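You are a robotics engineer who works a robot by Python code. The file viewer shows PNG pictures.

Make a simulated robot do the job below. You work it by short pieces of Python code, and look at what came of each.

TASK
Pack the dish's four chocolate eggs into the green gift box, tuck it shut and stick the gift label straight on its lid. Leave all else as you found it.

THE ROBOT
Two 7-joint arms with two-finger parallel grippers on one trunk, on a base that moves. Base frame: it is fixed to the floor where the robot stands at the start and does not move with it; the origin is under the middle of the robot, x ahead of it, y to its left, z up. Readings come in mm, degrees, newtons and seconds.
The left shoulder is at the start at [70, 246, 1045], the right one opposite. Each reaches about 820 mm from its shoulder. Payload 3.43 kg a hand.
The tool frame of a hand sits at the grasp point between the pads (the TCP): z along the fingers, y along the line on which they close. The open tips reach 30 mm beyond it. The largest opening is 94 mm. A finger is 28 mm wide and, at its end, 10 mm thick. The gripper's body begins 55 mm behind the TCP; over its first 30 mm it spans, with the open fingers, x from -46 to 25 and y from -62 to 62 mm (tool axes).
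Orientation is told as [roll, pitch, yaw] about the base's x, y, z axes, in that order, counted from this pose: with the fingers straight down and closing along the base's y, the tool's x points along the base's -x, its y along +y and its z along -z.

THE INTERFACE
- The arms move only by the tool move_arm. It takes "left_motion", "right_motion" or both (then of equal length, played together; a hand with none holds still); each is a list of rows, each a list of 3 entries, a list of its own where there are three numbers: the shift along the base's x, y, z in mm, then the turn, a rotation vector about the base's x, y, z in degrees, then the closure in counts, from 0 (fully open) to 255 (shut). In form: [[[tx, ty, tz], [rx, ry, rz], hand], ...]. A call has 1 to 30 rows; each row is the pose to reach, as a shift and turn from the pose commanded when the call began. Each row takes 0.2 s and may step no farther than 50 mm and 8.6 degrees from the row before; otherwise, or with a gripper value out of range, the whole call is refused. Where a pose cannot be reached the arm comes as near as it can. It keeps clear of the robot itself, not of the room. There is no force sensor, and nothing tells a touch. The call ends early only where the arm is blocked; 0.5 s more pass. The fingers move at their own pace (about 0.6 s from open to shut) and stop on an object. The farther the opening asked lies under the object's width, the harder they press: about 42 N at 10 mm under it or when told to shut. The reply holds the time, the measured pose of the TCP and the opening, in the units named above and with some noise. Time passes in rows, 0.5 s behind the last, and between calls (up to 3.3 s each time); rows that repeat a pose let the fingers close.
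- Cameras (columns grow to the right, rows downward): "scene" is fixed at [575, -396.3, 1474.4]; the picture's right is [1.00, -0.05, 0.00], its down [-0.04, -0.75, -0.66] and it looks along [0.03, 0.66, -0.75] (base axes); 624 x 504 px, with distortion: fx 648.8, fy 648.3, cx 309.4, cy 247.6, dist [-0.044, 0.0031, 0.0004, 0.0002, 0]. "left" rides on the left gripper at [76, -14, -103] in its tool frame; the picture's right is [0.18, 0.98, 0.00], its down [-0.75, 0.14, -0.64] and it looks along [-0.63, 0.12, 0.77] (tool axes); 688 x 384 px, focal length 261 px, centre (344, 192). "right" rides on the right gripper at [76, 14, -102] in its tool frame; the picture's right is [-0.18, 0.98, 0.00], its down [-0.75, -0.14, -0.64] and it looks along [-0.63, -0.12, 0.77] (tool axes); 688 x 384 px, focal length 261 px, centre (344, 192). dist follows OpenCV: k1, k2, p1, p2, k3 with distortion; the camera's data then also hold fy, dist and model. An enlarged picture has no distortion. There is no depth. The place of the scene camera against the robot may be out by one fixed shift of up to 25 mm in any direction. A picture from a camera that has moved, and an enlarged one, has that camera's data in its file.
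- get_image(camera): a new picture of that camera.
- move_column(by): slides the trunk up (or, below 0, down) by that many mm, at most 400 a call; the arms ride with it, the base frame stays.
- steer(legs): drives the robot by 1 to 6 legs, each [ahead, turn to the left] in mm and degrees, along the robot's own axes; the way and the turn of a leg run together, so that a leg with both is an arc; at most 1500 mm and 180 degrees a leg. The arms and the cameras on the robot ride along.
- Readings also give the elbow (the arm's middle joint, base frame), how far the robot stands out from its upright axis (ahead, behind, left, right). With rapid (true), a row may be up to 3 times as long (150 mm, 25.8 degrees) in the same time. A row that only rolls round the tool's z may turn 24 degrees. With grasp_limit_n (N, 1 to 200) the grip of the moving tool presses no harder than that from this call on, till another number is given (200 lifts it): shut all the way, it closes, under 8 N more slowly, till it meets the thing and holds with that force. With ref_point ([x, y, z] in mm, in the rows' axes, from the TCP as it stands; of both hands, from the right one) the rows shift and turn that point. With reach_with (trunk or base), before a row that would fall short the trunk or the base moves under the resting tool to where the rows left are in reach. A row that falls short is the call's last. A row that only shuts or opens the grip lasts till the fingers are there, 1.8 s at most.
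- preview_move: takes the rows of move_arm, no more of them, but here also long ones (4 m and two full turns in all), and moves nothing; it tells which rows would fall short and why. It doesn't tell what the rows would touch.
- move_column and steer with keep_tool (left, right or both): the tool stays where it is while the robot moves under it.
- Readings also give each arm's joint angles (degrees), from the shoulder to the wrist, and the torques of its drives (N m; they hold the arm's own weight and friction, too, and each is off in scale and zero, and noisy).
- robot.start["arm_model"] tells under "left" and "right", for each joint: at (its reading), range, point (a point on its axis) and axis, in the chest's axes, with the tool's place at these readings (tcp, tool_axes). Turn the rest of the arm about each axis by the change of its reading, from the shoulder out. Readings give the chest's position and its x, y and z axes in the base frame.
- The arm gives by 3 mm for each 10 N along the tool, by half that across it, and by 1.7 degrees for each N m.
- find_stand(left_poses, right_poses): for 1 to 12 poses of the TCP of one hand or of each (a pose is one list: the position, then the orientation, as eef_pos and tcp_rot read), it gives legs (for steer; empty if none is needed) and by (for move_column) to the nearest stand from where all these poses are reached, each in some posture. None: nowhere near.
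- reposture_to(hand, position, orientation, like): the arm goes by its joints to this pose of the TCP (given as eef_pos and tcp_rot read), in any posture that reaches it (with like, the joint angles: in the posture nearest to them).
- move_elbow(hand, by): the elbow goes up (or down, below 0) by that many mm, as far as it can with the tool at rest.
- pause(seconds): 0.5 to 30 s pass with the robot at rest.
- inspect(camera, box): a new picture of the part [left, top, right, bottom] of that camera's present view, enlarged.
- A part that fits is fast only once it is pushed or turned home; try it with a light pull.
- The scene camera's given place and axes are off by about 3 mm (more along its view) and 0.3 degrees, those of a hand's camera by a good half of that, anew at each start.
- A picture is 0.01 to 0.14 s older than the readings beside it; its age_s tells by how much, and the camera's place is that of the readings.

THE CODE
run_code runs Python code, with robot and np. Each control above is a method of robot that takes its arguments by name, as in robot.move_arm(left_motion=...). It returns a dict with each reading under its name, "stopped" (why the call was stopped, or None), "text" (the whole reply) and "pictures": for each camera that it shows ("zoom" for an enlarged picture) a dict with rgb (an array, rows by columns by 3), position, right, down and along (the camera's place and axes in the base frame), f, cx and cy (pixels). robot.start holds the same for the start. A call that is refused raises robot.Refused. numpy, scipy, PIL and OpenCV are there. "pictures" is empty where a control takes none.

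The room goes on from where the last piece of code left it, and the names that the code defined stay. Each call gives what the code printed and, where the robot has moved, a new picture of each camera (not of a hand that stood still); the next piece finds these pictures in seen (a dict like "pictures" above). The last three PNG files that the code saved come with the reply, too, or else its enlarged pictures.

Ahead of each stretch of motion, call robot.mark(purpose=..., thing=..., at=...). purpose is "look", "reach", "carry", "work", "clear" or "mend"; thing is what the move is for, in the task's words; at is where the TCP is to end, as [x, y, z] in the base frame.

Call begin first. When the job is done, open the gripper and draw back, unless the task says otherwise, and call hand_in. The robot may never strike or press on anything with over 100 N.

Request:
begin()

```text
The code runs in /workdir/runs/start0.
time_s: 0.0
left_eef_pos: [451.4, 197.7, 971.7]
left_tcp_rot: [0.0, -0.1, 0.0]
left_finger_gap: 94.0
left_joint angles: [163.8, 17.6, 18.6, 111.6, -5.3, -70.7, 46.6]
left_joint torques: [10.66, -0.99, 2.85, -6.42, 0.08, 0.01, 0.13]
left_elbow: [171.6, 325.3, 1303.6]
right_eef_pos: [346.9, -89.4, 966.1]
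right_tcp_rot: [0.0, 0.0, 0.2]
right_finger_gap: 94.1
right_joint angles: [169.6, 14.7, 37.3, 126.3, -3.9, -65.7, 66.4]
right_joint torques: [7.46, 1.01, 2.61, -6.33, 0.04, 0.03, -0.02]
right_elbow: [143.8, -303.5, 1321.3]
trunk travel left (down, up): [-625.0, 215.0]
robot x, y, heading: [-0.6, -3.7, -0.0]
stands out: [511.0, 272.0, 392.0, 373.0]
chest position: [0.5, 1.2, 1044.6]
chest axes: [[1.0, 0.0, -0.0001], [0.0, 1.0, 0.0], [0.0001, 0.0, 1.0]]
at 0 s; pictures: scene, right, left
```

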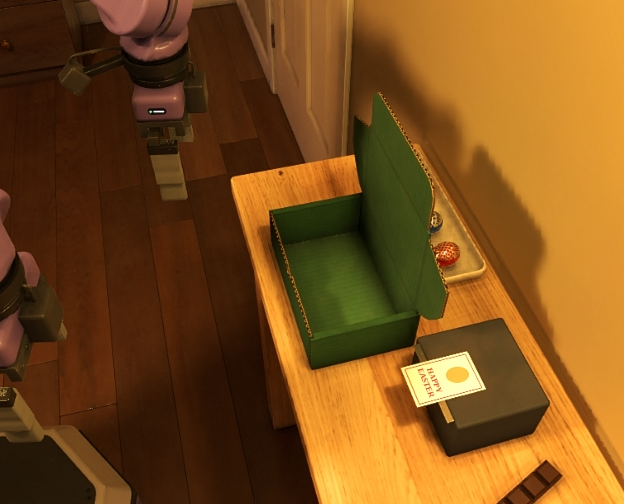

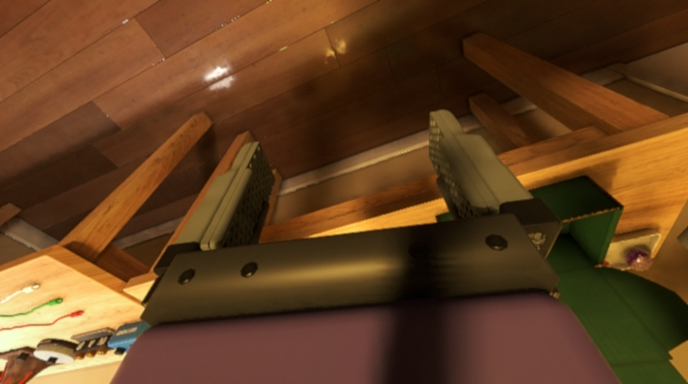

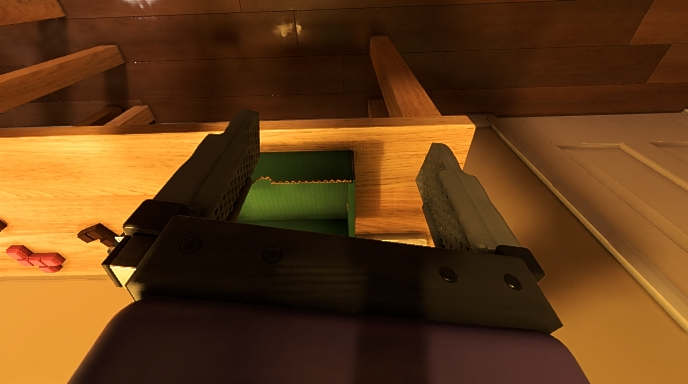

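```python
print(robot.start.keys())
for k,v in robot.start['pictures'].items():
    print(k,{a:(b if a!='rgb' else b.shape) for a,b in v.items()})
print(robot.start['arm_model'])
r=robot.inspect(camera='scene',box=[250,80,500,380])
r=robot.inspect(camera='scene',box=[380,300,570,470])
r=robot.inspect(camera='scene',box=[400,170,500,300])
```

```text
dict_keys(['stopped', 'text', 'time_s', 'left_eef_pos', 'left_tcp_rot', 'left_finger_gap', 'left_joint angles', 'left_joint torques', 'left_elbow', 'right_eef_pos', 'right_tcp_rot', 'right_finger_gap', 'right_joint angles', 'right_joint torques', 'right_elbow', 'trunk travel left (down, up)', 'robot x, y, heading', 'stands out', 'chest position', 'chest axes', 'pictures', 'arm_model'])
scene {'position': array([ 575. , -396.3, 1474.4]), 'right': array([ 0.9987, -0.05  ,  0.    ]), 'down': array([-0.0374, -0.7465, -0.6643]), 'along': array([ 0.0332,  0.6635, -0.7475]), 'f': 648.8, 'cx': 309.4, 'cy': 247.6, 'fy': 648.3, 'dist': array([-0.044 ,  0.0031,  0.0004,  0.0002,  0.    ]), 'model': 'radial', 'age_s': 0.022, 'rgb': (504, 624, 3)}
right {'position': array([ 270.3,  -75.9, 1067.9]), 'right': array([1.823e-01, 9.832e-01, 6.000e-04]), 'down': array([ 0.7537, -0.1401,  0.642 ]), 'along': array([ 0.6314, -0.1166, -0.7667]), 'f': 261.1, 'cx': 344.0, 'cy': 192.0, 'age_s': 0.043, 'rgb': (384, 688, 3)}
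left {'position': array([ 375.7,  184. , 1074.3]), 'right': array([-0.1873,  0.9823,  0.0013]), 'down': array([0.753 , 0.1426, 0.6423]), 'along': array([ 0.6308,  0.1213, -0.7664]), 'f': 261.1, 'cx': 344.0, 'cy': 192.0, 'age_s': 0.035, 'rgb': (384, 688, 3)}
{'left': {'at': [163.78, 17.56, 18.58, 111.58, -5.28, -70.72, 46.55], 'range': [[-66.0, 170.0], [-23.0, 147.0], [-147.0, 147.0], [2.0, 144.0], [-164.0, 164.0], [-164.0, 164.0], [-172.0, 172.0]], 'point': [[69.9, 177.0, 0.1], [69.9, 246.2, 0.1], [93.0, 272.4, 79.6], [174.7, 324.6, 260.0], [275.1, 287.5, 230.2], [451.0, 198.0, 117.2], [451.1, 198.0, 62.2]], 'axis': [[0.0, -1.0, 0.0], [-0.9602, 0.0, 0.2792], [-0.2662, -0.3017, -0.9155], [0.226, 0.9037, -0.3636], [-0.7735, 0.3934, 0.497], [-0.629, -0.596, 0.4992], [-0.0011, -0.0004, 1.0]], 'slides': [False, False, False, False, False, False, False], 'tcp': [451.2, 198.1, -72.8], 'tool_axes': [[-1.0, -0.0005, -0.0011], [-0.0005, 1.0, 0.0004], [0.0011, 0.0004, -1.0]]}, 'right': {'at': [169.6, 14.72, 37.26, 126.34, -3.9, -65.75, 66.41], 'range': [[-66.0, 170.0], [-23.0, 147.0], [-147.0, 147.0], [2.0, 144.0], [-164.0, 164.0], [-164.0, 164.0], [-172.0, 172.0]], 'point': [[69.9, -177.1, 0.1], [69.9, -246.3, 0.1], [85.0, -268.4, 82.7], [144.5, -302.6, 275.7], [221.7, -231.7, 238.9], [346.7, -90.2, 112.1], [346.7, -90.2, 57.1]], 'axis': [[0.0, -1.0, 0.0], [0.9836, 0.0, -0.1804], [0.1745, -0.2542, 0.9513], [-0.559, 0.7698, 0.3082], [0.5495, 0.6223, -0.5575], [0.7943, -0.3454, -0.4997], [0.0007, 0.0004, -1.0]], 'slides': [False, False, False, False, False, False, False], 'tcp': [346.8, -90.1, -77.9], 'tool_axes': [[-1.0, -0.0011, -0.0007], [-0.0011, 1.0, 0.0004], [0.0007, 0.0004, -1.0]]}}
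at 0 s; pictures: 002_zoom.png, 003_zoom.png, 004_zoom.png
```

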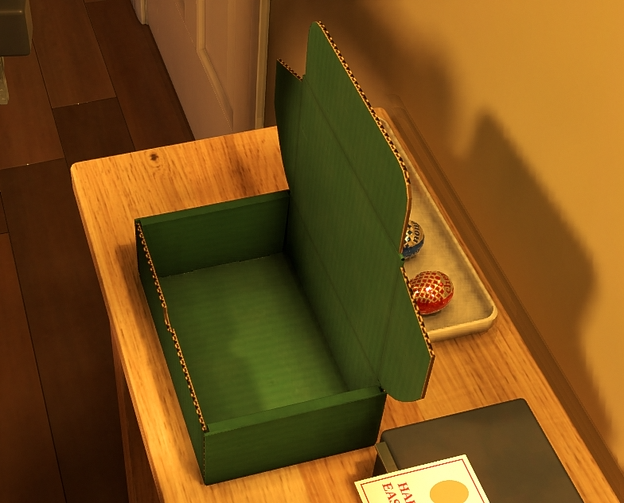

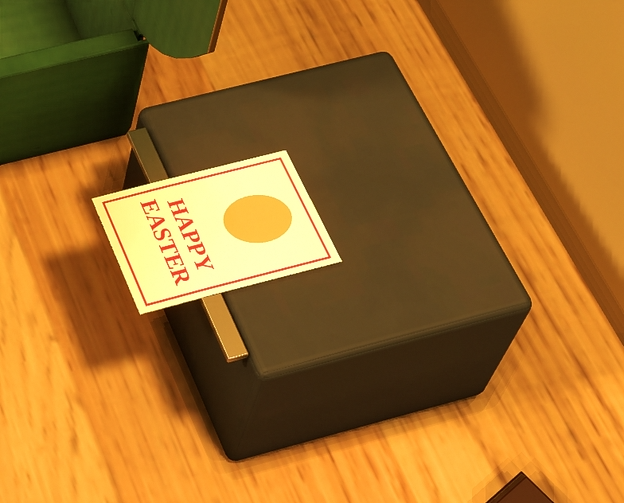

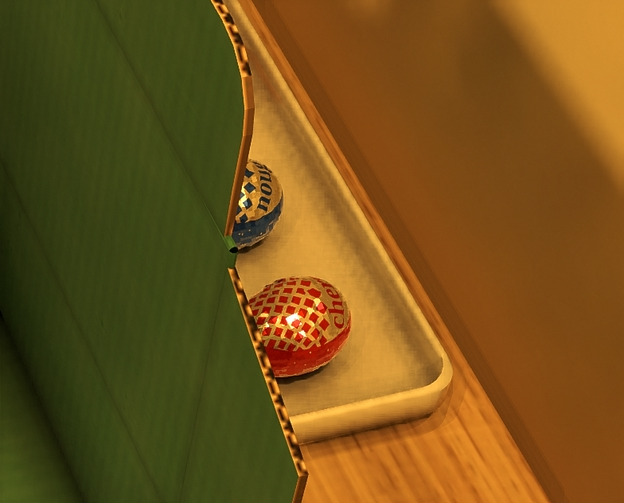

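```python
import cv2
from PIL import Image
def save(p,name):
    Image.fromarray(p['rgb']).save(name)
Z={}
def zoom(cam,box,name=None):
    r=robot.inspect(camera=cam,box=box)
    p=r['pictures']['zoom']
    if name: Z[name]=p
    return p
zoom('right',[430,130,688,384],'r0')
zoom('left',[220,100,480,260],'l0')
zoom('scene',[340,80,460,210],'s_lid')
```

```text
at 0 s; pictures: 005_zoom.png, 006_zoom.png, 007_zoom.png
```

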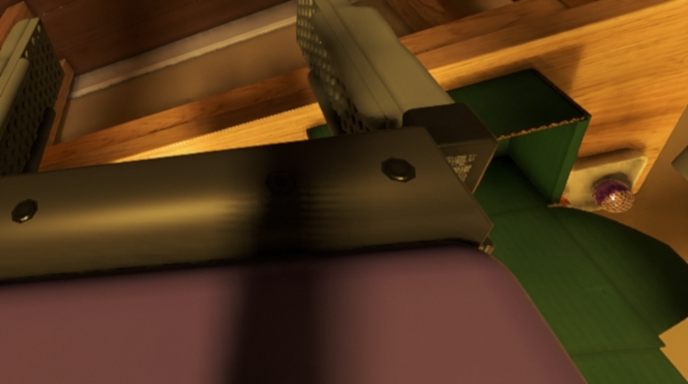

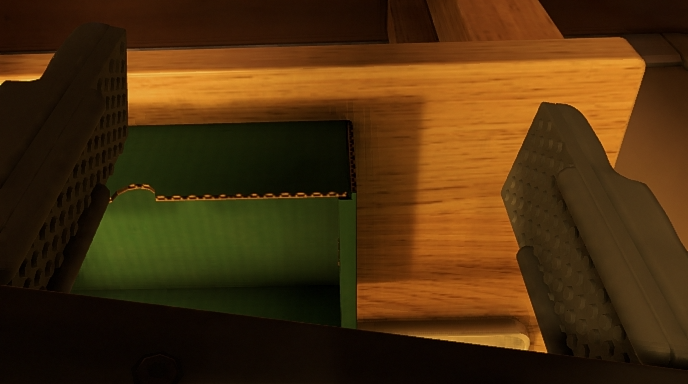

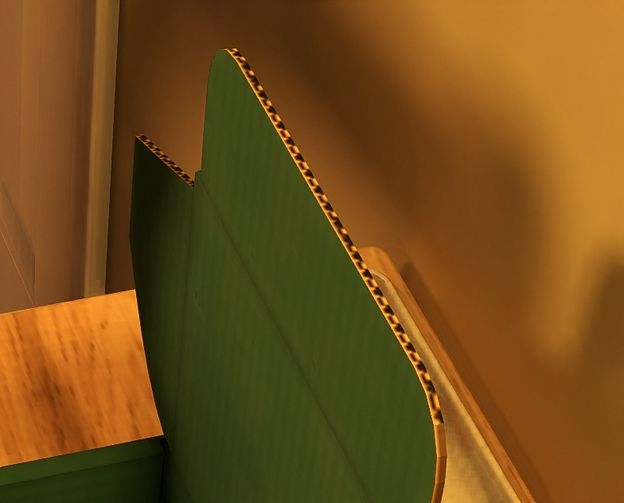

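```python
zoom('scene',[255,185,375,285],'s_a')
zoom('scene',[280,275,400,375],'s_b')
zoom('scene',[370,255,480,365],'s_c')
for k in Z: print(k,{a:(b if a!='rgb' else b.shape) for a,b in Z[k].items()})
```

```text
r0 {'position': array([ 270.3,  -75.9, 1067.9]), 'right': array([1.823e-01, 9.832e-01, 6.000e-04]), 'down': array([ 0.7537, -0.1401,  0.642 ]), 'along': array([ 0.6314, -0.1166, -0.7667]), 'f': 394.8, 'cx': 167.9, 'cy': 93.7, 'age_s': 0.043, 'rgb': (384, 688, 3)}
l0 {'position': array([ 375.7,  184. , 1074.3]), 'right': array([-0.1873,  0.9823,  0.0013]), 'down': array([0.753 , 0.1426, 0.6423]), 'along': array([ 0.6308,  0.1213, -0.7664]), 'f': 626.7, 'cx': 329.6, 'cy': 220.8, 'age_s': 0.035, 'rgb': (384, 688, 3)}
s_lid {'position': array([ 575. , -396.3, 1474.4]), 'right': array([ 0.9987, -0.05  ,  0.    ]), 'down': array([-0.0374, -0.7465, -0.6643]), 'along': array([ 0.0332,  0.6635, -0.7475]), 'f': 2490.2, 'cx': -37.4, 'cy': 647.5, 'age_s': 0.022, 'rgb': (503, 624, 3)}
s_a {'position': array([ 575. , -396.3, 1474.4]), 'right': array([ 0.9987, -0.05  ,  0.    ]), 'down': array([-0.0374, -0.7465, -0.6643]), 'along': array([ 0.0332,  0.6635, -0.7475]), 'f': 3259.7, 'cx': 283.6, 'cy': 315.0, 'age_s': 0.022, 'rgb': (503, 624, 3)}
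s_b {'position': array([ 575. , -396.3, 1474.4]), 'right': array([ 0.9987, -0.05  ,  0.    ]), 'down': array([-0.0374, -0.7465, -0.6643]), 'along': array([ 0.0332,  0.6635, -0.7475]), 'f': 3251.6, 'cx': 158.0, 'cy': -137.7, 'age_s': 0.022, 'rgb': (503, 624, 3)}
s_c {'position': array([ 575. , -396.3, 1474.4]), 'right': array([ 0.9987, -0.05  ,  0.    ]), 'down': array([-0.0374, -0.7465, -0.6643]), 'along': array([ 0.0332,  0.6635, -0.7475]), 'f': 2951.6, 'cx': -215.6, 'cy': -33.7, 'age_s': 0.022, 'rgb': (503, 624, 3)}
at 0 s; pictures: 008_zoom.png, 009_zoom.png, 010_zoom.png
```

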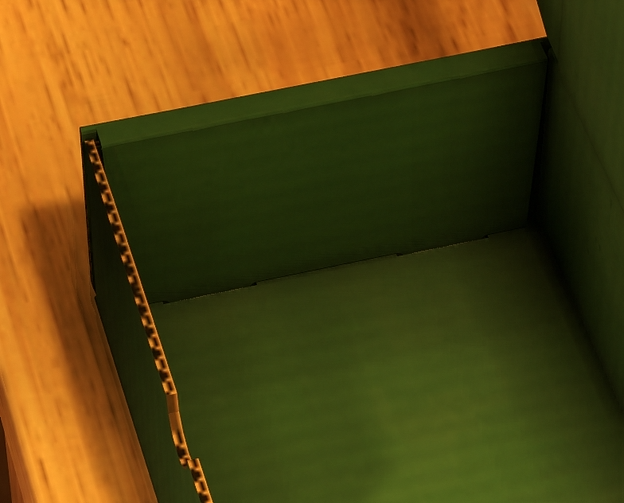

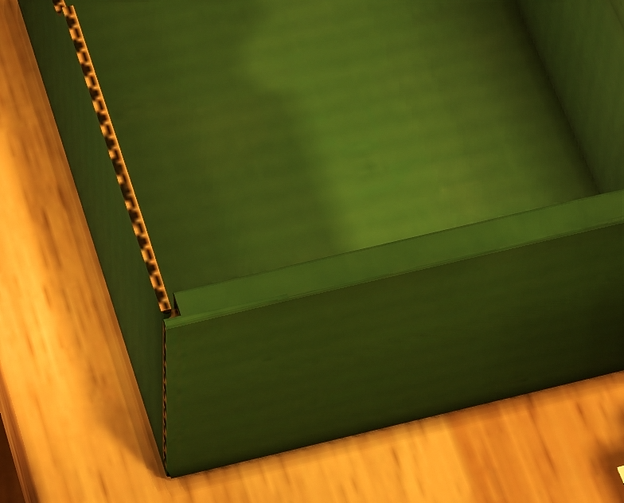

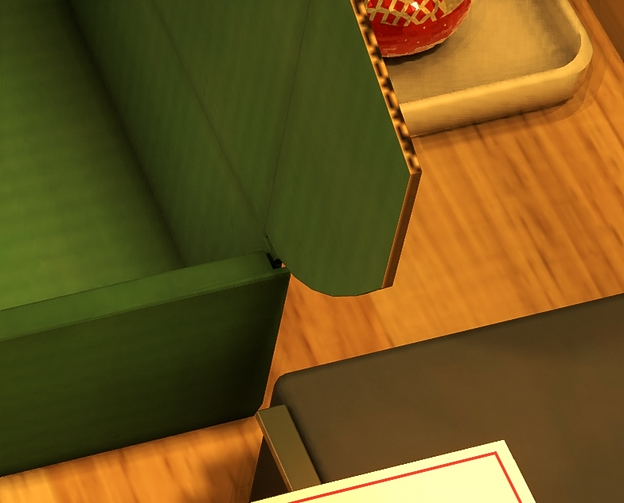

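```python
from scipy.spatial.transform import Rotation as R
from scipy.optimize import least_squares
np.set_printoptions(precision=1,suppress=True)
def ray(p,u,v):
    fy=p.get('fy',p['f'])
    x=(u-p['cx'])/p['f']; y=(v-p['cy'])/fy
    if 'dist' in p and p['dist'] is not None:
        K=np.array([[p['f'],0,p['cx']],[0,fy,p['cy']],[0,0,1]])
        x,y=cv2.undistortPoints(np.array([[[u,v]]],float),K,np.array(p['dist']))[0,0]
    d=p['along']+x*p['right']+y*p['down']
    return np.array(p['position'],float),d/np.linalg.norm(d)
def proj(p,X):
    X=np.atleast_2d(X)-p['position']
    z=X@p['along']; x=X@p['right']/z; y=X@p['down']/z
    if 'dist' in p:
        k1,k2,p1,p2,k3=p['dist']; r2=x*x+y*y; f=1+k1*r2+k2*r2*r2
        x,y=x*f+2*p1*x*y+p2*(r2+2*x*x), y*f+p1*(r2+2*y*y)+2*p2*x*y
    return np.c_[p['cx']+p['f']*x,p['cy']+p.get('fy',p['f'])*y]
def onz(p,u,v,z):
    o,d=ray(p,u,v); return o+d*(z-o[2])/d[2]
def onplane(p,u,v,P,n):
    o,d=ray(p,u,v); n=np.array(n,float); return o+d*((np.array(P)-o)@n)/(d@n)
def tri(*obs):
    A=np.zeros((3,3));b=np.zeros(3);rs=[]
    for p,u,v in obs:
        o,d=ray(p,u,v);M=np.eye(3)-np.outer(d,d);A+=M;b+=M@o;rs.append((o,d))
    X=np.linalg.solve(A,b)
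    return X,np.array([np.linalg.norm(np.cross(X-o,d)) for o,d in rs])
S0=robot.start['pictures']['scene'];L0=robot.start['pictures']['left'];R0=robot.start['pictures']['right']
print('FL top', tri((Z['l0'],356,193),(Z['s_a'],80,127)), tri((Z['l0'],356,193),(Z['r0'],590,117)))
print('FL bot', tri((Z['l0'],352,120),(Z['s_a'],93,290)), tri((Z['l0'],352,120),(Z['r0'],534,68)))
print('table corner', tri((Z['l0'],645,62),(S0,231,178)))
print('notch', tri((Z['l0'],156,199),(Z['s_a'],172,394)))
print('BL top', tri((Z['r0'],558,203),(Z['s_a'],548,38)))
zoom('scene',[135,130,215,210],'s_g')
zoom('right',[570,160,688,300],'r1')
```

```text
FL top (array([549.3, 231.3, 844. ]), array([2.8, 2.8])) (array([560.6, 233. , 825. ]), array([0.1, 0.1]))
FL bot (array([549.7, 231.3, 778.1]), array([2.9, 2.9])) (array([558.6, 232.6, 758. ]), array([0.1, 0.1]))
table corner (array([487.6, 370.6, 779.7]), array([2.9, 2.9]))
notch (array([572.1, 138.8, 840.8]), array([2., 2.]))
BL top (array([684. , 261.7, 834.3]), array([8.1, 8.1]))
at 0 s; pictures: 011_zoom.png, 012_zoom.png
```

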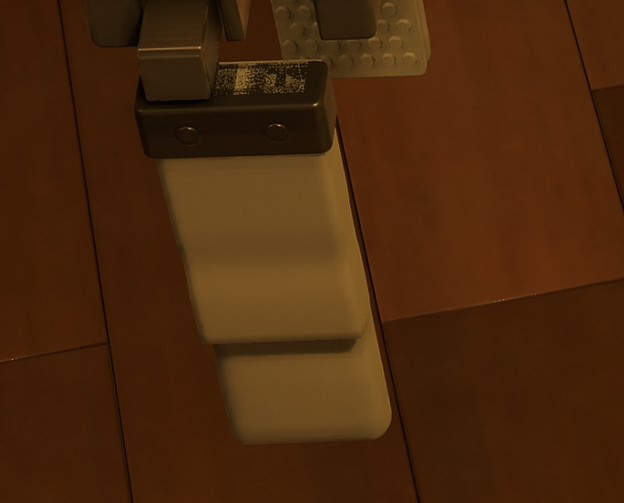

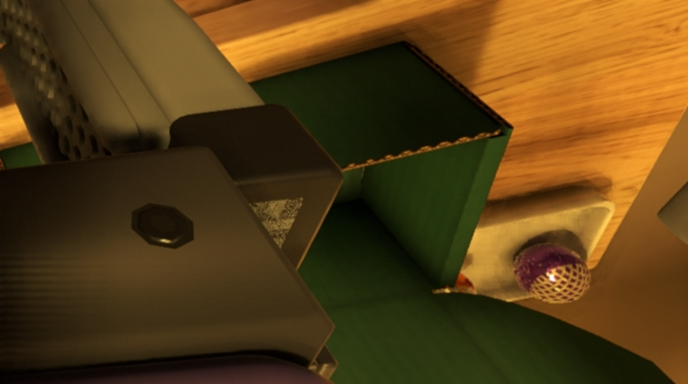

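```python
print(tri((Z['l0'],356,193),(Z['r1'],513,127)),tri((Z['l0'],352,120),(Z['r1'],407,41)))
pts={'FLt':[(Z['l0'],356,193),(Z['r1'],513,127),(Z['s_a'],80,127)],
'FLb':[(Z['l0'],352,120),(Z['r1'],407,41),(Z['s_a'],93,290)],
'tc':[(Z['l0'],645,62),(S0,231,178)],
'notch':[(Z['l0'],156,199),(Z['s_a'],172,394)],
'BLt':[(Z['r1'],455,290),(Z['s_a'],548,38)]}
def sh(p,s):
    q=dict(p)
    if abs(p['position'][2]-1474.4)<1: q['position']=p['position']+s
    return q
def res(s,verbose=False):
    out=[]
    for k,obs in pts.items():
        X,e=tri(*[(sh(p,s),u,v) for p,u,v in obs])
        if verbose: print(k,X,e)
        for p,u,v in obs:
            o,d=ray(sh(p,s),u,v); out+=list(np.cross(X-o,d))
    # near finger's outer tip edge, centre
    X=np.array([451.4,197.7-47-7,971.7-30])
    o,d=ray(sh(Z['s_g'],s),308,443); out+=list(0.5*np.cross(X-o,d))
    if verbose: print('finger',np.cross(X-o,d))
    return np.array(out)
f=least_squares(res,np.zeros(3)); print(f.x); res(f.x,True);
```

```text
(array([559.4, 233.1, 825.4]), array([0.8, 0.8])) (array([559.2, 232.7, 757. ]), array([0., 0.]))
[  9.3 -25.5   6.5]
FLt [559.3 233.2 825.7] [0.7 0.9 0.4]
FLb [559.7 233.1 756.7] [0.5 0.2 0.6]
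tc [494.6 383.3 755. ] [0. 0.]
notch [582.9 134.6 824.7] [0.3 0.3]
BLt [695.7 264.1 825.2] [0. 0.]
finger [-2.6  0.1  0.8]
at 0 s; pictures: none, as the robot has not moved
```

```python
SS=f.x.copy()
def C(p): return sh(p,SS)
sa,sb,sc,sl=[C(Z[k]) for k in ['s_a','s_b','s_c','s_lid']]; S=C(S0)
FL=onz(sa,80,127,825.3);BL=onz(sa,548,38,825.3);FR=onz(sb,165,326,825.3);BR=onz(sc,290,273,825.3)
print('rim',FL,BL,FR,BR)
print('FRb',onz(sb,168,477,756.5),'BRb',onz(sc,262,411,756.5))
print('W',np.linalg.norm(FL-FR),np.linalg.norm(BL-BR),'D',np.linalg.norm(FL-BL),np.linalg.norm(FR-BR))
for a,b in [(FR,FL),(BR,BL),(FL,BL),(FR,BR)]:
    d=b-a; print(np.degrees(np.arctan2(d[1],d[0])))
print('inner wall top edge L',onz(sa,104,147,825.3),onz(sa,546,57,825.3))
print('inner wall top edge R',onz(sb,175,293,825.3),onz(sc,265,251,825.3))
print('front wall ends',onz(sa,91,141,825.3),onz(sb,167,312,825.3))
print('table', onz(S,231,178,756),onz(S,318,503,756),onz(S,417,145,756),onz(S,623,487,756))
zoom('scene',[370,330,500,435],'s_lab')
zoom('scene',[390,130,500,290],'s_dish')
zoom('scene',[330,170,460,330],'s_hinge')
```

```text
rim [559.4 234.2 825.3] [695.7 264.  825.3] [607.7  11.7 825.3] [745.2  41.8 825.3]
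FRb [608.6  11.5 756.5] BRb [746.   42.2 756.5]
W 227.71212758781428 227.66713724372613 D 139.54428825552944 140.7689054901926
102.25709446858988
102.56527642053318
12.306955345153845
12.326174029215991
inner wall top edge L [566.  225.9 825.3] [694.3 256.1 825.3]
inner wall top edge R [610.6  21.  825.3] [739.6  49.4 825.3]
front wall ends [562.4 228.5 825.3] [608.4  15.7 825.3]
table [494.7 382.1 756. ] [ 607.  -158.7  756. ] [815.9 451.5 756. ] [ 955.  -160.7  756. ]
at 0 s; pictures: 013_zoom.png, 014_zoom.png, 015_zoom.png
```

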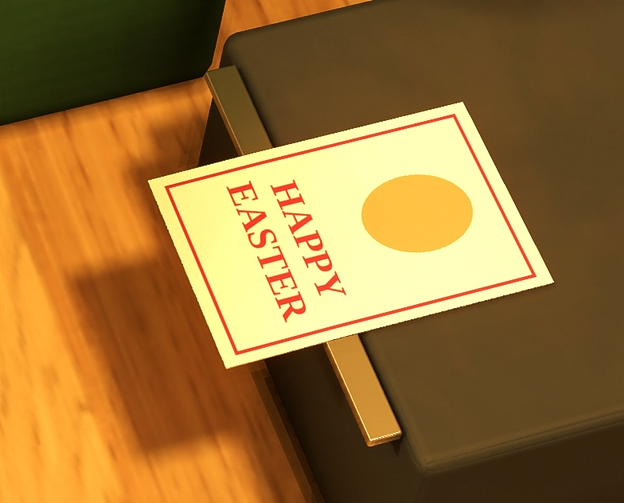

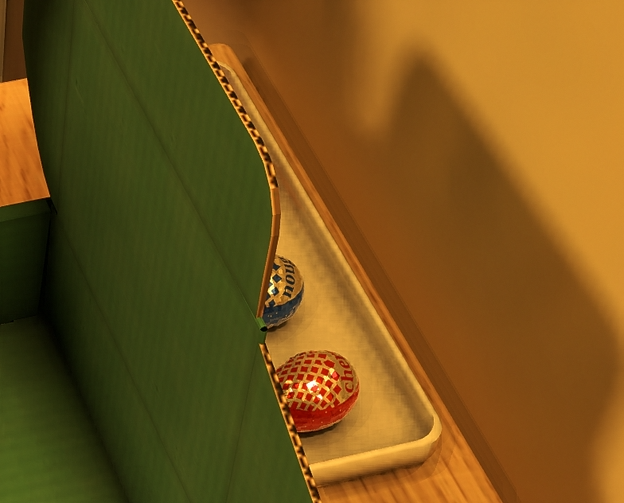

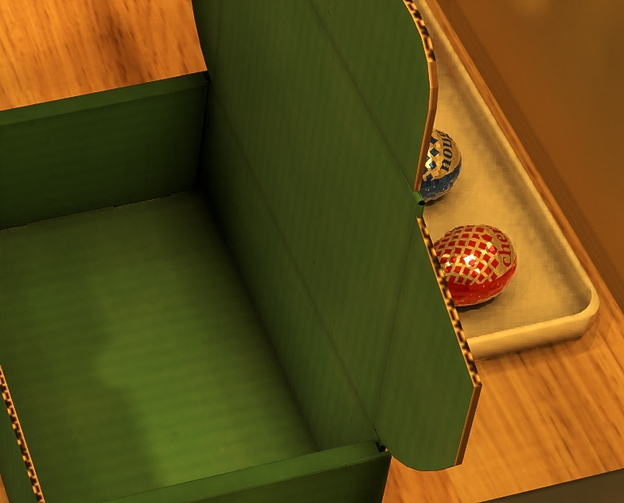

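```python
TH=np.radians(12.35)
U=np.array([np.cos(TH),np.sin(TH),0]);V=np.array([-np.sin(TH),np.cos(TH),0]);W=np.array([0,0,1.])
O=(FL+FR)/2; O[2]=0
Bm=np.c_[U,V,W]
def tob(X): return (np.array(X)-O)@Bm
def frb(u,v,z): return O+Bm@np.array([u,v,z],float)
print(O,[tob(x) for x in (FL,FR,BL,BR)])
shg,sd,slab=[C(Z[k]) for k in ['s_hinge','s_dish','s_lab']]
def onv(p,a,b,v): return tob(onplane(p,a,b,frb(0,v,0),V))
for v in (100,103,106):
    print(v,'L hinge',onv(sa,551,48,v),'lid L corner',onv(sl,200,172,v),'R hinge',onv(sc,267,236,-v),'lid R corner',onv(shg,418,200,-v))
print('dish',[tob(onz(sd,a,b,772)) for a,b in [(438,428),(310,472),(222,62)]])
print('eggs',tob(onz(sd,315,390,778)),tob(onz(sd,268,292,778)), tri((Z['r1'],552,272)) if 0 else tob(onz(Z['r1'],552,272,778)))
print('dish r1',tob(onz(Z['r1'],613,203,772)),tob(onz(Z['l0'],528,337,772)))
print('table',[tob(onz(S,a,b,756)) for a,b in [(231,178),(318,503),(417,145),(623,487)]])
for z in (820,830,840):
    c=[tob(onz(slab,a,b,z)) for a,b in [(148,180),(463,102),(554,283),(227,368)]]
    print(z,c,[np.linalg.norm(c[i]-c[(i+1)%4]) for i in range(4)])
```

```text
[583.5 123.    0. ] [array([  0.2, 113.9, 825.3]), array([  -0.2, -113.9,  825.3]), array([139.7, 113.8, 825.3]), array([ 140.6, -113.9,  825.3])]
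100 L hinge [135.5 100.  835. ] lid L corner [139.1 100.  960.2] R hinge [ 139.5 -100.   824.4] lid R corner [ 137.8 -100.   959.7]
103 L hinge [136.7 103.  832. ] lid L corner [140.3 103.  957.7] R hinge [ 137.7 -103.   828.9] lid R corner [ 136.  -103.   963.3]
106 L hinge [137.8 106.  828.9] lid L corner [141.6 106.  955.3] R hinge [ 135.9 -106.   833.5] lid R corner [ 134.2 -106.   966.9]
dish [array([283. , -24.6, 772. ]), array([216.5, -33.2, 772. ]), array([283.1, 242.8, 772. ])]
eggs [235.    6.8 778. ] [238.1  70.6 778. ] [235.9 216.9 778. ]
dish r1 [176.8 239.1 772. ] [180.5 242.4 772. ]
table [array([-31.4, 272.2, 756. ]), array([ -37.3, -280.2,  756. ]), array([297.3, 271.3, 756. ]), array([ 302.2, -356.6,  756. ])]
820 [array([  92.3, -175.8,  820. ]), array([ 176.9, -175.4,  820. ]), array([ 176.7, -228.3,  820. ]), array([  92.3, -228.6,  820. ])] [np.float64(84.60210279670925), np.float64(52.8816672285317), np.float64(84.36671245454811), np.float64(52.83846388871194)]
830 [array([  89.2, -181.2,  830. ]), array([ 172.5, -180.8,  830. ]), array([ 172.2, -232.9,  830. ]), array([  89.2, -233.2,  830. ])] [np.float64(83.32195121904739), np.float64(52.08149149419256), np.float64(83.09012267154527), np.float64(52.03894188308396)]
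840 [array([  86. , -186.6,  840. ]), array([ 168. , -186.2,  840. ]), array([ 167.8, -237.5,  840. ]), array([  86. , -237.8,  840. ])] [np.float64(82.04179964138554), np.float64(51.28131575985343), np.float64(81.81353288854238), np.float64(51.23941987745606)]
at 0 s; pictures: none, as the robot has not moved
```

```python
p=zoom('scene',[40,0,260,210],'s_hand')
p=zoom('scene',[390,300,570,470],'s_disp')
p=zoom('scene',[0,180,260,504],'s_base')
```

```text
at 0 s; pictures: 016_zoom.png, 017_zoom.png, 018_zoom.png
```

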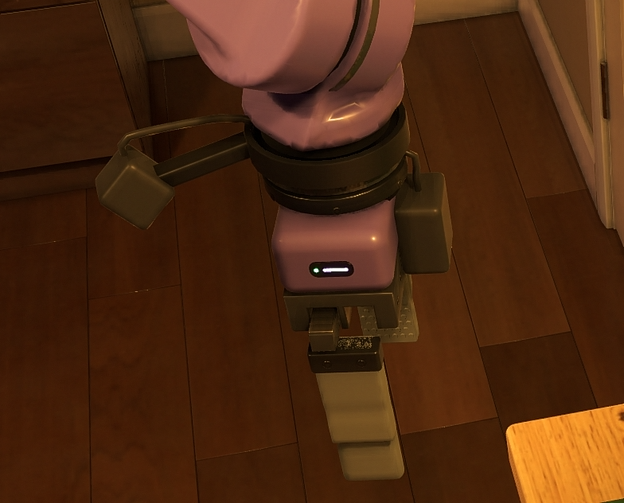

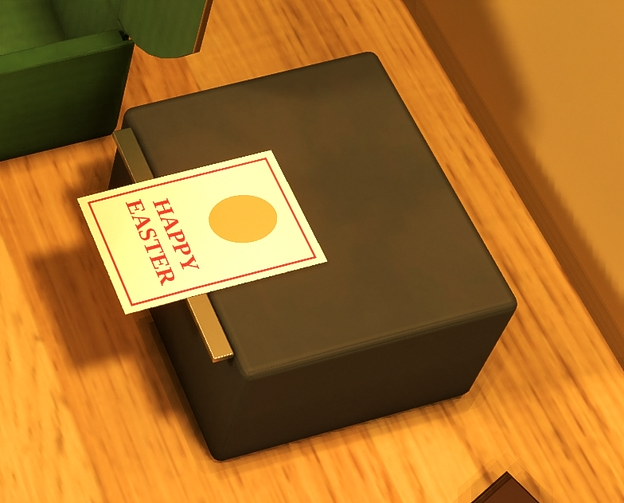

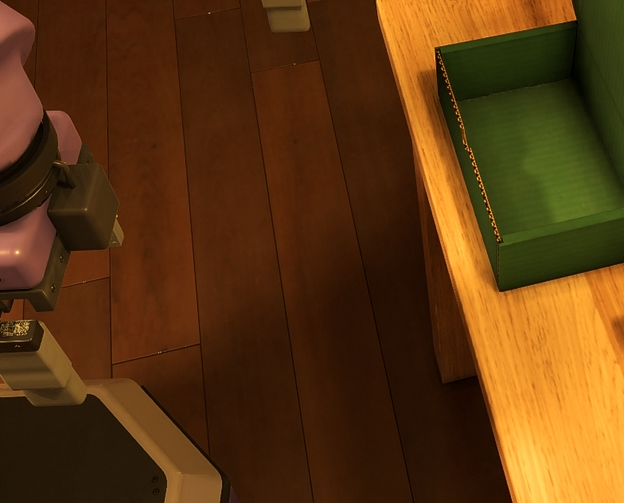

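```python
sp=C(Z['s_disp']);shd=C(Z['s_hand']);sbs=C(Z['s_base'])
b1=tob(onz(sp,220,461,757));b2=tob(onz(sp,466,395,757));print(b1,b2)
print('top',onv(sp,245,377,b1[1]),onv(sp,516,305,b2[1]))
for z in(830,835,840): print(z,[tob(onz(sp,a,b,z)) for a,b in [(245,374),(514,303),(374,52),(125,110),(214,361),(232,356),(113,132)]])
print('leg',tob(onz(sbs,443,383,0)), tob(onz(R0,470,33,0)),tob(onz(R0,205,113,0)),tob(onz(L0,378,37,0)),tob(onz(L0,120,55,0)), tob(onz(L0,375,98,0)))
# hand outline
for nm,(a,b),y in [('cam outer',(95,190),184),('cam low',(150,228),184),('cam top',(125,145),184),('ring l',(245,135),197),('ring r',(410,125),197),('box r',(453,245),197),('box r top',(445,175),197),('body l',(273,245),160),('body r',(396,245),160),('wrist l',(190,30),197),('wrist r',(414,20),197),('f l',(343,478),143),('f r',(403,470),143)]:
    X=onplane(shd,a,b,[0,y,0],[0,1,0]); print(nm,X-np.array([451.4,197.7,971.7]))
for z in (200,250,300): print('base',z,[onz(sbs,a,b,z) for a,b in[(130,380),(222,472)]])
AM=robot.start['arm_model']
def fk(side,q,chestp,chestR=np.eye(3)):
    m=AM[side];Rr=np.eye(3);t=np.zeros(3);P=[]
    for i in range(7):
        p=np.array(m['point'][i]);a=np.array(m['axis'][i]);a=a/np.linalg.norm(a)
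        P.append(Rr@p+t)
        Ri=R.from_rotvec(a*np.radians(q[i]-m['at'][i])).as_matrix()
        t=Rr@(p-Ri@p)+t;Rr=Rr@Ri
    tcp=Rr@np.array(m['tcp'])+t; Rt=Rr@np.array(m['tool_axes']).T
    return chestR@tcp+chestp,chestR@Rt,np.array(P)@chestR.T+chestp
P=np.array(AM['left']['point']);print(np.linalg.norm(P[3]-P[1]),np.linalg.norm(P[5]-P[3]))
```

```text
[ 124.6 -269.5  757. ] [ 232.5 -269.9  757. ]
top [ 121.3 -269.5  832.2] [ 231.4 -269.9  833.4]
830 [array([ 122.6, -267.5,  830. ]), array([ 232.9, -267.6,  830. ]), array([ 234.4, -147.5,  830. ]), array([ 122.7, -147.2,  830. ]), array([ 113.7, -259.7,  830. ]), array([ 120.9, -259.6,  830. ]), array([ 114.1, -155.9,  830. ])]
835 [array([ 120.8, -269.5,  835. ]), array([ 230.3, -269.6,  835. ]), array([ 231.7, -150.5,  835. ]), array([ 120.9, -150.2,  835. ]), array([ 111.9, -261.8,  835. ]), array([ 119.1, -261.7,  835. ]), array([ 112.3, -158.8,  835. ])]
840 [array([ 119. , -271.6,  840. ]), array([ 227.6, -271.6,  840. ]), array([ 229. , -153.5,  840. ]), array([ 119.1, -153.2,  840. ]), array([ 110.1, -263.9,  840. ]), array([ 117.3, -263.8,  840. ]), array([ 110.6, -161.7,  840. ])]
leg [ -9.5 184.9   0. ] [-26.3 220.8   0. ] [-158.1 -848.6    0. ] [-11.2 222.7   0. ] [  21.  -734.9    0. ] [208.1 222.6   0. ]
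cam outer [-106.4  -13.7  114.7]
cam low [-87.3 -13.7  93.7]
cam top [-86.9 -13.7 137.1]
ring l [-37.2  -0.7 132.5]
ring r [ 37.   -0.7 135.3]
box r [48.7 -0.7 70.1]
box r top [ 49.5  -0.7 109. ]
body l [-26.7 -37.7  99.3]
body r [ 28.2 -37.7  97.3]
wrist l [-49.4  -0.7 183.2]
wrist r [ 45.6  -0.7 185.1]
f l [-15.7 -54.7 -30.6]
f r [ 15.2 -54.7 -26.5]
base 200 [array([108.1, 230. , 200. ]), array([252.6,  94.3, 200. ])]
base 250 [array([126.7, 204.6, 250. ]), array([265.6,  74.2, 250. ])]
base 300 [array([145.3, 179.1, 300. ]), array([278.5,  54. , 300. ])]
290.99417519943586 335.79918105915624
at 0 s; pictures: none, as the robot has not moved
```

```python
def onu(p,a,b,u): return tob(onplane(p,a,b,frb(u,0,0),U))
for u in (137,140):
    print('u',u)
    print(' tuck',[onu(sl,a,b,u) for a,b in [(202,170),(208,75),(222,50),(400,350),(428,395),(435,425)]])
    print(' dustL',[onu(sl,a,b,u) for a,b in [(192,186),(136,137),(130,235),(145,360),(163,436)]])
    print(' dustR',[onu(shg,a,b,u) for a,b in [(418,218),(475,386),(456,464),(420,470),(392,456)]])
    print(' r0 dustL',[onu(Z['r0'],a,b,u) for a,b in [(548,205),(670,245),(657,333),(660,347)]])
p=zoom('right',[260,120,450,230],'r2')
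p=zoom('left',[400,80,688,300],'l2')
```

```text
u 137
 tuck [array([137. ,  93.1, 966.6]), array([ 137. ,   95.2, 1003. ]), array([ 137. ,   85.3, 1019.2]), array([ 137. ,  -63.6, 1021.1]), array([ 137. ,  -83.6, 1022. ]), array([ 137. ,  -90.3, 1017. ])]
 dustL [array([137. , 100.8, 954.2]), array([137. , 158.9, 932.5]), array([137. , 158.6, 887.9]), array([137. , 133.4, 847.5]), array([137. , 108.5, 830.8])]
 dustR [array([ 137. , -103.7,  954.5]), array([ 137. , -162.7,  932.1]), array([ 137. , -163.5,  887.7]), array([ 137. , -141.9,  854.5]), array([ 137. , -120.5,  834.8])]
 r0 dustL [array([137. , 103.7, 824. ]), array([137. , 162.2, 881.8]), array([137., 103., 946.]), array([137. ,  97.7, 955.5])]
u 140
 tuck [array([140. , 100.5, 960.5]), array([140. , 102.6, 997.3]), array([ 140. ,   92.6, 1013.7]), array([ 140. ,  -58.1, 1015.6]), array([ 140. ,  -78.2, 1016.5]), array([ 140. ,  -85.1, 1011.5])]
 dustL [array([140. , 108.3, 947.9]), array([140. , 167.1, 926. ]), array([140. , 166.9, 880.9]), array([140. , 141.3, 840. ]), array([140. , 116.1, 823.1])]
 dustR [array([140. , -98.6, 948.2]), array([ 140. , -158.3,  925.6]), array([ 140. , -159.1,  880.6]), array([ 140. , -137.2,  847.1]), array([ 140. , -115.6,  827.1])]
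 r0 dustL [array([140. , 105.1, 822.5]), array([140. , 164. , 880.7]), array([140. , 104.4, 945.3]), array([140. ,  99. , 954.8])]
at 0 s; pictures: 019_zoom.png, 020_zoom.png
```

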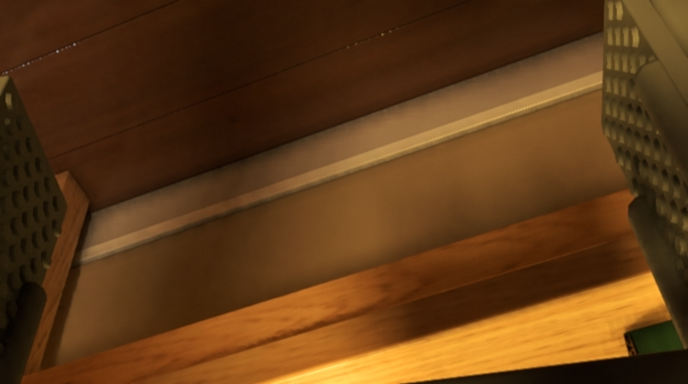

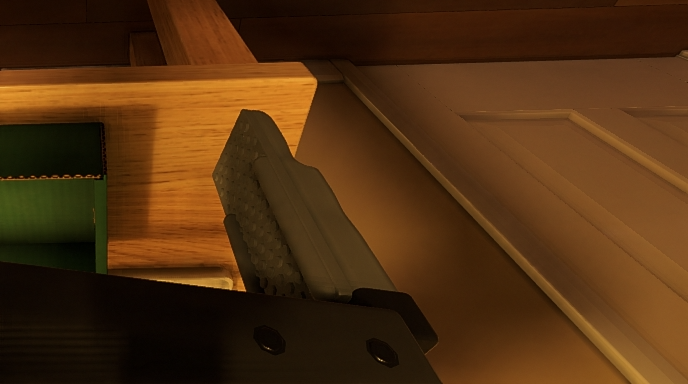

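```python
print('baseboard',[tob(onz(Z['r2'],a,b,0)) for a,b in [(92,211),(600,33)]],[tob(onz(Z['l2'],a,b,0)) for a,b in [(310,60),(360,66),(680,57)]])
R0m=np.diag([-1.,1,-1])
def rot_of(rpy): return R.from_euler('xyz',rpy,degrees=True).as_matrix()@R0m
def rpy_of(Rt): return R.from_matrix(Rt@R0m.T).as_euler('xyz',degrees=True)
def Rz(d): return R.from_euler('z',d,degrees=True).as_matrix()
def ik(side,pos,Rt,chestp,chestR,q0,elbow_w=0.0,qw=0.02):
    lo,hi=np.array(AM[side]['range']).T
    def rs(q):
        t,Rr,P=fk(side,q,chestp,chestR)
        return np.r_[t-pos,200*R.from_matrix(Rr@Rt.T).as_rotvec(),qw*(q-q0),elbow_w*(P[3][2]-1700)]
    f=least_squares(rs,np.clip(q0,lo+2.1,hi-2.1),bounds=(lo+2,hi-2))
    return f.x,np.linalg.norm(f.fun[:6])
qL0=np.array(AM['left']['at']);qR0=np.array(AM['right']['at'])
for (ub,vb,zb) in [(-260,0,1260),(-260,-60,1260),(-300,0,1260),(-300,-60,1260),(-260,-30,1180),(-230,-30,1260)]:
    cp=frb(ub,vb,zb)
    print(ub,vb,zb)
    for v,z in [(7,790),(217,790),(7,1070)]:
        q,e=ik('left',frb(236,v,z),Bm@Rz(-90)@R0m,cp,Bm,qL0)
        t,Rr,P=fk('left',q,cp,Bm); P=tob(P)
        d=P[4]-P[5]; d2=d[[0,2]]/np.linalg.norm(d[[0,2]]); w=np.array([139,1018])-P[5][[0,2]]
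        print('  ',v,z,q,round(e,1),'elbow',P[3],'clear',round(abs(w[0]*d2[1]-w[1]*d2[0])))
```

```text
baseboard [array([ 282.1, -733.9,    0. ]), array([287.6,  12. ,   0. ])] [array([290.2, 640.6,   0. ]), array([309.4, 769.4,   0. ]), array([ 307.7, 1547.2,    0. ])]
-260 0 1260
   7 790 [ 89.3 -11.   29.1  63.1 -40.2 -44.6 -22.9] 0.0 elbow [  91.   176.9 1230.8] clear 73
   217 790 [ 95.9  18.4  25.2  82.  -55.1 -35.1 -36. ] 0.0 elbow [  89.9  325.4 1262.3] clear 75
   7 1070 [127.2   3.   44.9  88.7 -24.8 -68.2 -15.3] 0.0 elbow [  53.8  240.3 1418.7] clear 234
-260 -60 1260
   7 790 [ 92.3  -2.4  28.5  72.  -46.4 -40.2 -24.4] 0.0 elbow [  99.4  159.9 1245.9] clear 76
   217 790 [ 96.2  26.5  24.5  82.  -55.2 -35.2 -43.9] 0.0 elbow [  75.9  304.2 1262. ] clear 72
   7 1070 [129.6  12.2  42.   96.2 -29.1 -66.7 -18.3] 0.0 elbow [  45.2  227.8 1426.2] clear 235
-300 0 1260
   7 790 [ 83.7 -12.8  28.6  48.3 -31.5 -51.9 -31.3] 0.0 elbow [  44.6  168.5 1203.8] clear 58
   217 790 [ 91.8  16.7  28.4  70.5 -45.8 -41.2 -44.3] 0.0 elbow [  51.9  315.9 1242.9] clear 65
   7 1070 [123.    0.3  43.6  77.7 -21.2 -72.4 -20. ] 0.0 elbow [  24.5  227.3 1399.7] clear 248
-300 -60 1260
   7 790 [ 87.8  -3.7  29.5  59.1 -37.9 -46.7 -33. ] 0.0 elbow [  56.7  153.2 1223.4] clear 64
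   217 790 [ 91.9  24.   28.1  70.4 -45.7 -41.2 -51.7] 0.0 elbow [  40.7  291.3 1242.9] clear 62
   7 1070 [125.5   9.4  41.4  85.5 -25.4 -70.4 -23. ] 0.0 elbow [  18.   214.1 1409.6] clear 247
-260 -30 1180
   7 790 [103.9  -2.3  33.2  80.6 -42.6 -46.4 -19.5] 0.0 elbow [  96.   188.4 1225.5] clear 74
   217 790 [109.6  27.5  24.8  93.8 -54.6 -41.9 -36.1] 0.0 elbow [  66.2  338.7 1243. ] clear 68
   7 1070 [135.8   9.6  46.8  90.8 -17.9 -78.4 -15.9] 0.0 elbow [  26.   243.4 1373.1] clear 254
-230 -30 1260
   7 790 [ 93.9  -6.8  28.   76.2 -49.3 -37.8 -16.9] 0.0 elbow [ 126.8  168.1 1253.7] clear 83
   217 790 [ 99.   22.8  21.6  89.7 -62.8 -30.6 -32.9] 0.0 elbow [ 111.9  318.4 1275.1] clear 81
   7 1070 [131.2   9.2  44.2 100.  -29.4 -64.6 -13.1] 0.0 elbow [  71.4  241.9 1434.6] clear 221
at 0 s; pictures: none, as the robot has not moved
```

```python
ST={'r':robot.start}
def keep(r,show=True):
    ST['r']=r
    if show:
        print('t',r['time_s'],'stopped',r['stopped'])
        for s in('left','right'):
            print(s,'box',tob(r[s+'_eef_pos']),'rpy',np.array(r[s+'_tcp_rot']),'gap',r[s+'_finger_gap'],'q',np.array(r[s+'_joint angles']),'elbow',tob(r[s+'_elbow']))
    return r
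robot.mark(purpose='reach',thing='chocolate eggs',at=[725,322,1122])
r=keep(robot.move_column(by=150))
r=keep(robot.steer(legs=[[327,12.35]]))
print(r['text'])
```

```text
t 2.4 stopped None
left box [-112.2  103.5 1121.1] rpy [0. 0. 0.] gap 94.0 q [163.8  17.5  18.5 111.5  -5.2 -70.9  46.5] elbow [-355.8  284.  1452.3]
right box [-275.4 -156.9 1115.9] rpy [0.  0.  0.2] gap 94.1 q [169.6  14.7  37.3 126.2  -3.8 -66.   66.5] elbow [-519.5 -321.9 1469.6]
t 4.7 stopped None
left box [ 178.7  167.7 1124.7] rpy [ 0.  -0.1 12.5] gap 94.0 q [163.9  17.6  18.6 111.4  -5.1 -71.   46.5] elbow [ -96.3  292.3 1453. ]
right box [  74.5 -119.6 1118.8] rpy [ 0.  -0.1 12.5] gap 94.1 q [169.7  14.8  37.3 126.3  -3.7 -66.   66.5] elbow [-125.8 -332.4 1471.7]
time_s: 4.7
left_eef_pos: [722.2, 325.0, 1124.7]
left_tcp_rot: [0.0, -0.1, 12.5]
left_finger_gap: 94.0
left_joint angles: [163.9, 17.6, 18.6, 111.4, -5.1, -71.0, 46.5]
left_joint torques: [10.73, -1.62, 2.56, -6.27, -0.02, 0.11, 0.1]
left_elbow: [426.9, 387.9, 1453.0]
right_eef_pos: [681.9, 22.1, 1118.8]
right_tcp_rot: [0.0, -0.1, 12.5]
right_finger_gap: 94.1
right_joint angles: [169.7, 14.8, 37.3, 126.3, -3.7, -66.0, 66.5]
right_joint torques: [8.08, 2.19, 2.7, -6.14, -0.08, 0.14, 0.01]
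right_elbow: [531.7, -228.7, 1471.7]
trunk travel left (down, up): [-774.0, 66.0]
robot x, y, heading: [322.9, 35.7, 12.2]
stands out: [509.0, 272.0, 391.0, 373.0]
chest position: [323.3, 34.4, 1194.0]
chest axes: [[0.9766, 0.2152, 0.002], [-0.2152, 0.9766, 0.0001], [-0.0019, -0.0005, 1.0]]
at 5 s; pictures: scene, right, left
```

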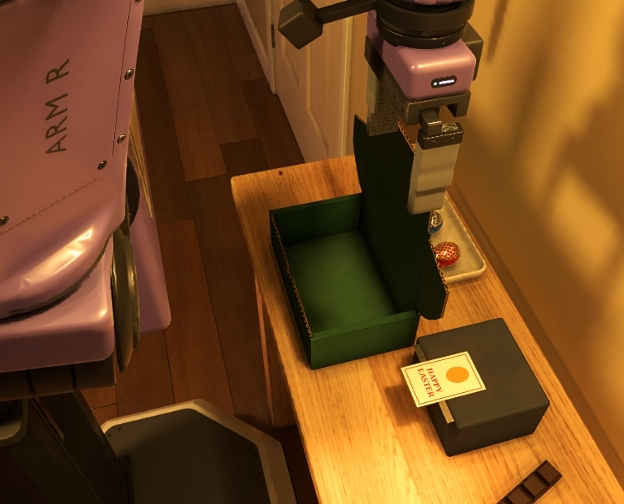

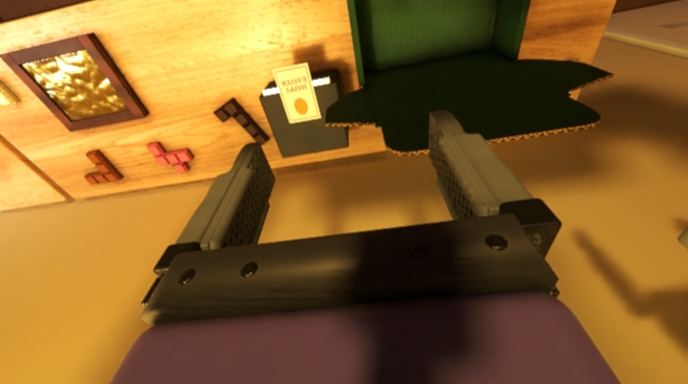

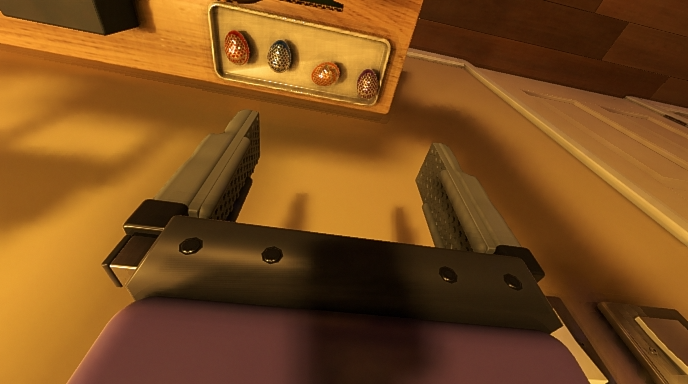

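```python
p=zoom('left',[200,0,400,115],'l3')
p=zoom('right',[240,40,380,170],'r3')
p=zoom('right',[310,0,630,170],'r4')
p=Z['l3'];print({a:(b if a!='rgb' else b.shape) for a,b in p.items()})
```

```text
{'position': array([ 651.4,  295.6, 1224.5]), 'right': array([-0.4,  0.9, -0. ]), 'down': array([0.7, 0.3, 0.6]), 'along': array([ 0.6,  0.3, -0.8]), 'f': 871.9, 'cx': 490.9, 'cy': 641.1, 'age_s': 0.042, 'rgb': (384, 688, 3)}
at 5 s; pictures: 024_zoom.png, 025_zoom.png, 026_zoom.png
```

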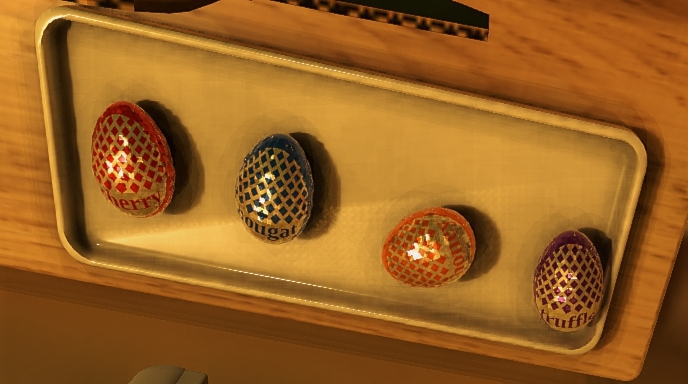

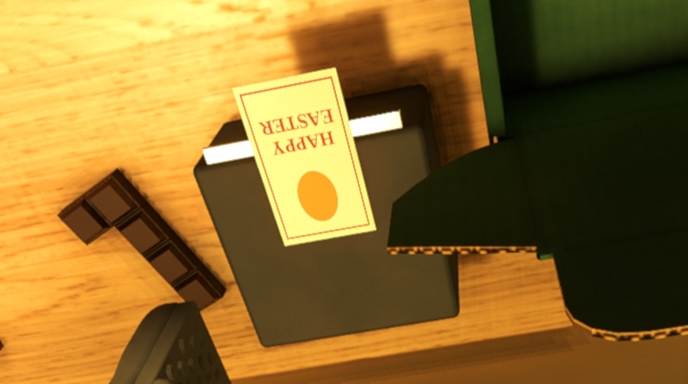

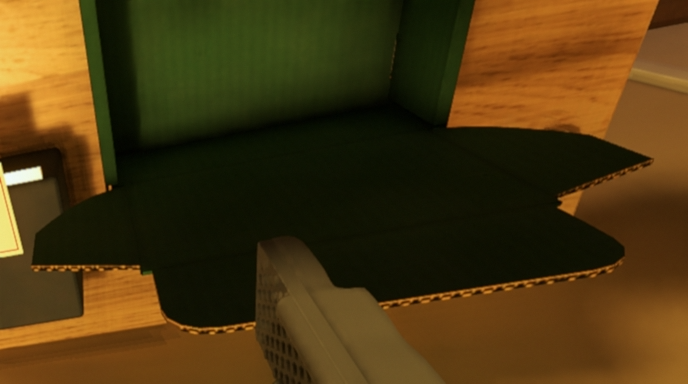

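```python
l3=Z['l3']
print('red',[x if i else tob(x) for i,x in enumerate(tri((l3,133,159),(sd,313,390)))])
print('purple',[x if i else tob(x) for i,x in enumerate(tri((l3,568,281),(Z['r1'],552,272)))])
E={'red':[(123,102),(143,217),(93,163),(174,160)],'blue':[(277,134),(272,242),(236,192),(313,188)],'orange':[(382,262),(475,238),(423,209),(437,287)],'purple':[(573,231),(564,331),(533,282),(603,283)]}
for k,v in E.items():
    c=[tob(onz(l3,a,b,779)) for a,b in v]
    d=c[1]-c[0]
    print(k,(c[0]+c[1])/2,(c[2]+c[3])/2,'len',np.linalg.norm(d).round(1),'wid',np.linalg.norm(c[3]-c[2]).round(1),'ang',np.degrees(np.arctan2(d[1],d[0])).round(1))
print('dish rim',[tob(onz(l3,a,b,774)) for a,b in [(38,40),(60,230),(80,260),(575,353),(600,340),(646,160),(630,130),(70,8)]])
r3=Z['r3']
for (a,b),(c,d) in zip([(335,68),(376,231),(285,247),(233,88)],[(148,180),(463,102),(554,283),(227,368)]):
    X,e=tri((r3,a,b),(slab,c,d));print(tob(X),e)
for o1,o2 in [((r3,388,247),(shg,475,386)),((Z['r4'],652,158),(sl,136,137)),((r3,538,259),(shg,420,198)),((Z['r4'],560,208),(sl,198,172)),((r3,401,110),(sp,113,132))]:
    X,e=tri(o1,o2);print(tob(X),e)
```

```text
red [array([227.3,   7.4, 777.2]), array([6.7, 6.7])]
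purple [array([236. , 217.6, 777.8]), array([0.6, 0.6])]
red [221.1  10.1 779. ] [221.   10.1 779. ] len 47.0 wid 37.3 ang 6.8
blue [221.   73.7 779. ] [221.   73.7 779. ] len 46.7 wid 36.1 ang -1.1
orange [233.9 147.7 779. ] [233.2 148.6 779. ] len 46.9 wid 36.2 ang 114.4
purple [236.1 218.3 779. ] [236.  218.1 779. ] len 48.2 wid 34.8 ang 8.7
dish rim [array([182.1, -28.2, 774. ]), array([259.5, -28.5, 774. ]), array([272.1, -20.6, 774. ]), array([272. , 231.2, 774. ]), array([262.8, 242.3, 774. ]), array([177.5, 240.8, 774. ]), array([167.2, 230.1, 774. ]), array([168. , -13.5, 774. ])]
[  89.1 -173.8  816.4] [4.2 4.2]
[ 174.1 -173.9  815.7] [4.3 4.3]
[ 174.3 -226.7  815. ] [4.2 4.2]
[  89.4 -226.1  814.6] [4.5 4.5]
[ 139.3 -153.3  916.3] [4.6 4.6]
[135.  164.8 926.2] [4.5 4.5]
[139.  -92.7 949.7] [4.2 4.2]
[139.5 109.6 950.7] [3.3 3.3]
[ 114.9 -146.9  813.9] [4.6 4.6]
at 5 s; pictures: none, as the robot has not moved
```

```python
def hand_pose(r,s): return np.array(r[s+'_eef_pos'],float),rot_of(r[s+'_tcp_rot'])
def overlay(p,segs,name,col=(0,255,255)):
    im=p['rgb'].copy()
    for poly in segs:
        uv=proj(p,np.array(poly,float))
        cv2.polylines(im,[np.round(uv*16).astype(np.int32)],False,col,1,cv2.LINE_AA,4)
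    Image.fromarray(im).save(name)
def finger_segs(pos,Rt,gap):
    out=[]
    for sg in(-1,1):
        y0=sg*gap/2;y1=sg*(gap/2+10)
        out.append([pos+Rt@np.array(x) for x in [(-14,y0,30),(14,y0,30),(14,y1,30),(-14,y1,30),(-14,y0,30)]])
        out.append([pos+Rt@np.array(x) for x in [(-14,y1,30),(-14,y1,0),(14,y1,0),(14,y1,30)]])
    return out
p=zoom('scene',[350,100,490,225],'s_rh')
r=ST['r']
overlay(C(p),finger_segs(*hand_pose(r,'right'),94),'o1.png')
overlay(C(Z['s_g']),finger_segs(*hand_pose(robot.start,'left'),94),'o2.png')
def box_segs():
    s=[]
    for z in(756.5,825.3): s.append([frb(a,b,z) for a,b in[(0,-114),(140,-114),(140,114),(0,114),(0,-114)]])
    for a,b in[(0,-114),(140,-114),(140,114),(0,114)]: s.append([frb(a,b,756.5),frb(a,b,825.3)])
    return s
p=zoom('right',[230,0,630,200],'r5')
overlay(p,box_segs()+[[frb(87.5,-184,835),frb(170,-184,835),frb(170,-235.5,835),frb(87.5,-235.5,835),frb(87.5,-184,835)]],'o3.png')
print(p['position'],Z['r3']['position'],seen['right']['position'])
```

```text
[ 602.9   20.6 1219.3] [ 602.9   20.6 1219.3] [ 602.9   20.6 1219.3]
at 5 s; pictures: o1.png, o2.png, o3.png
```

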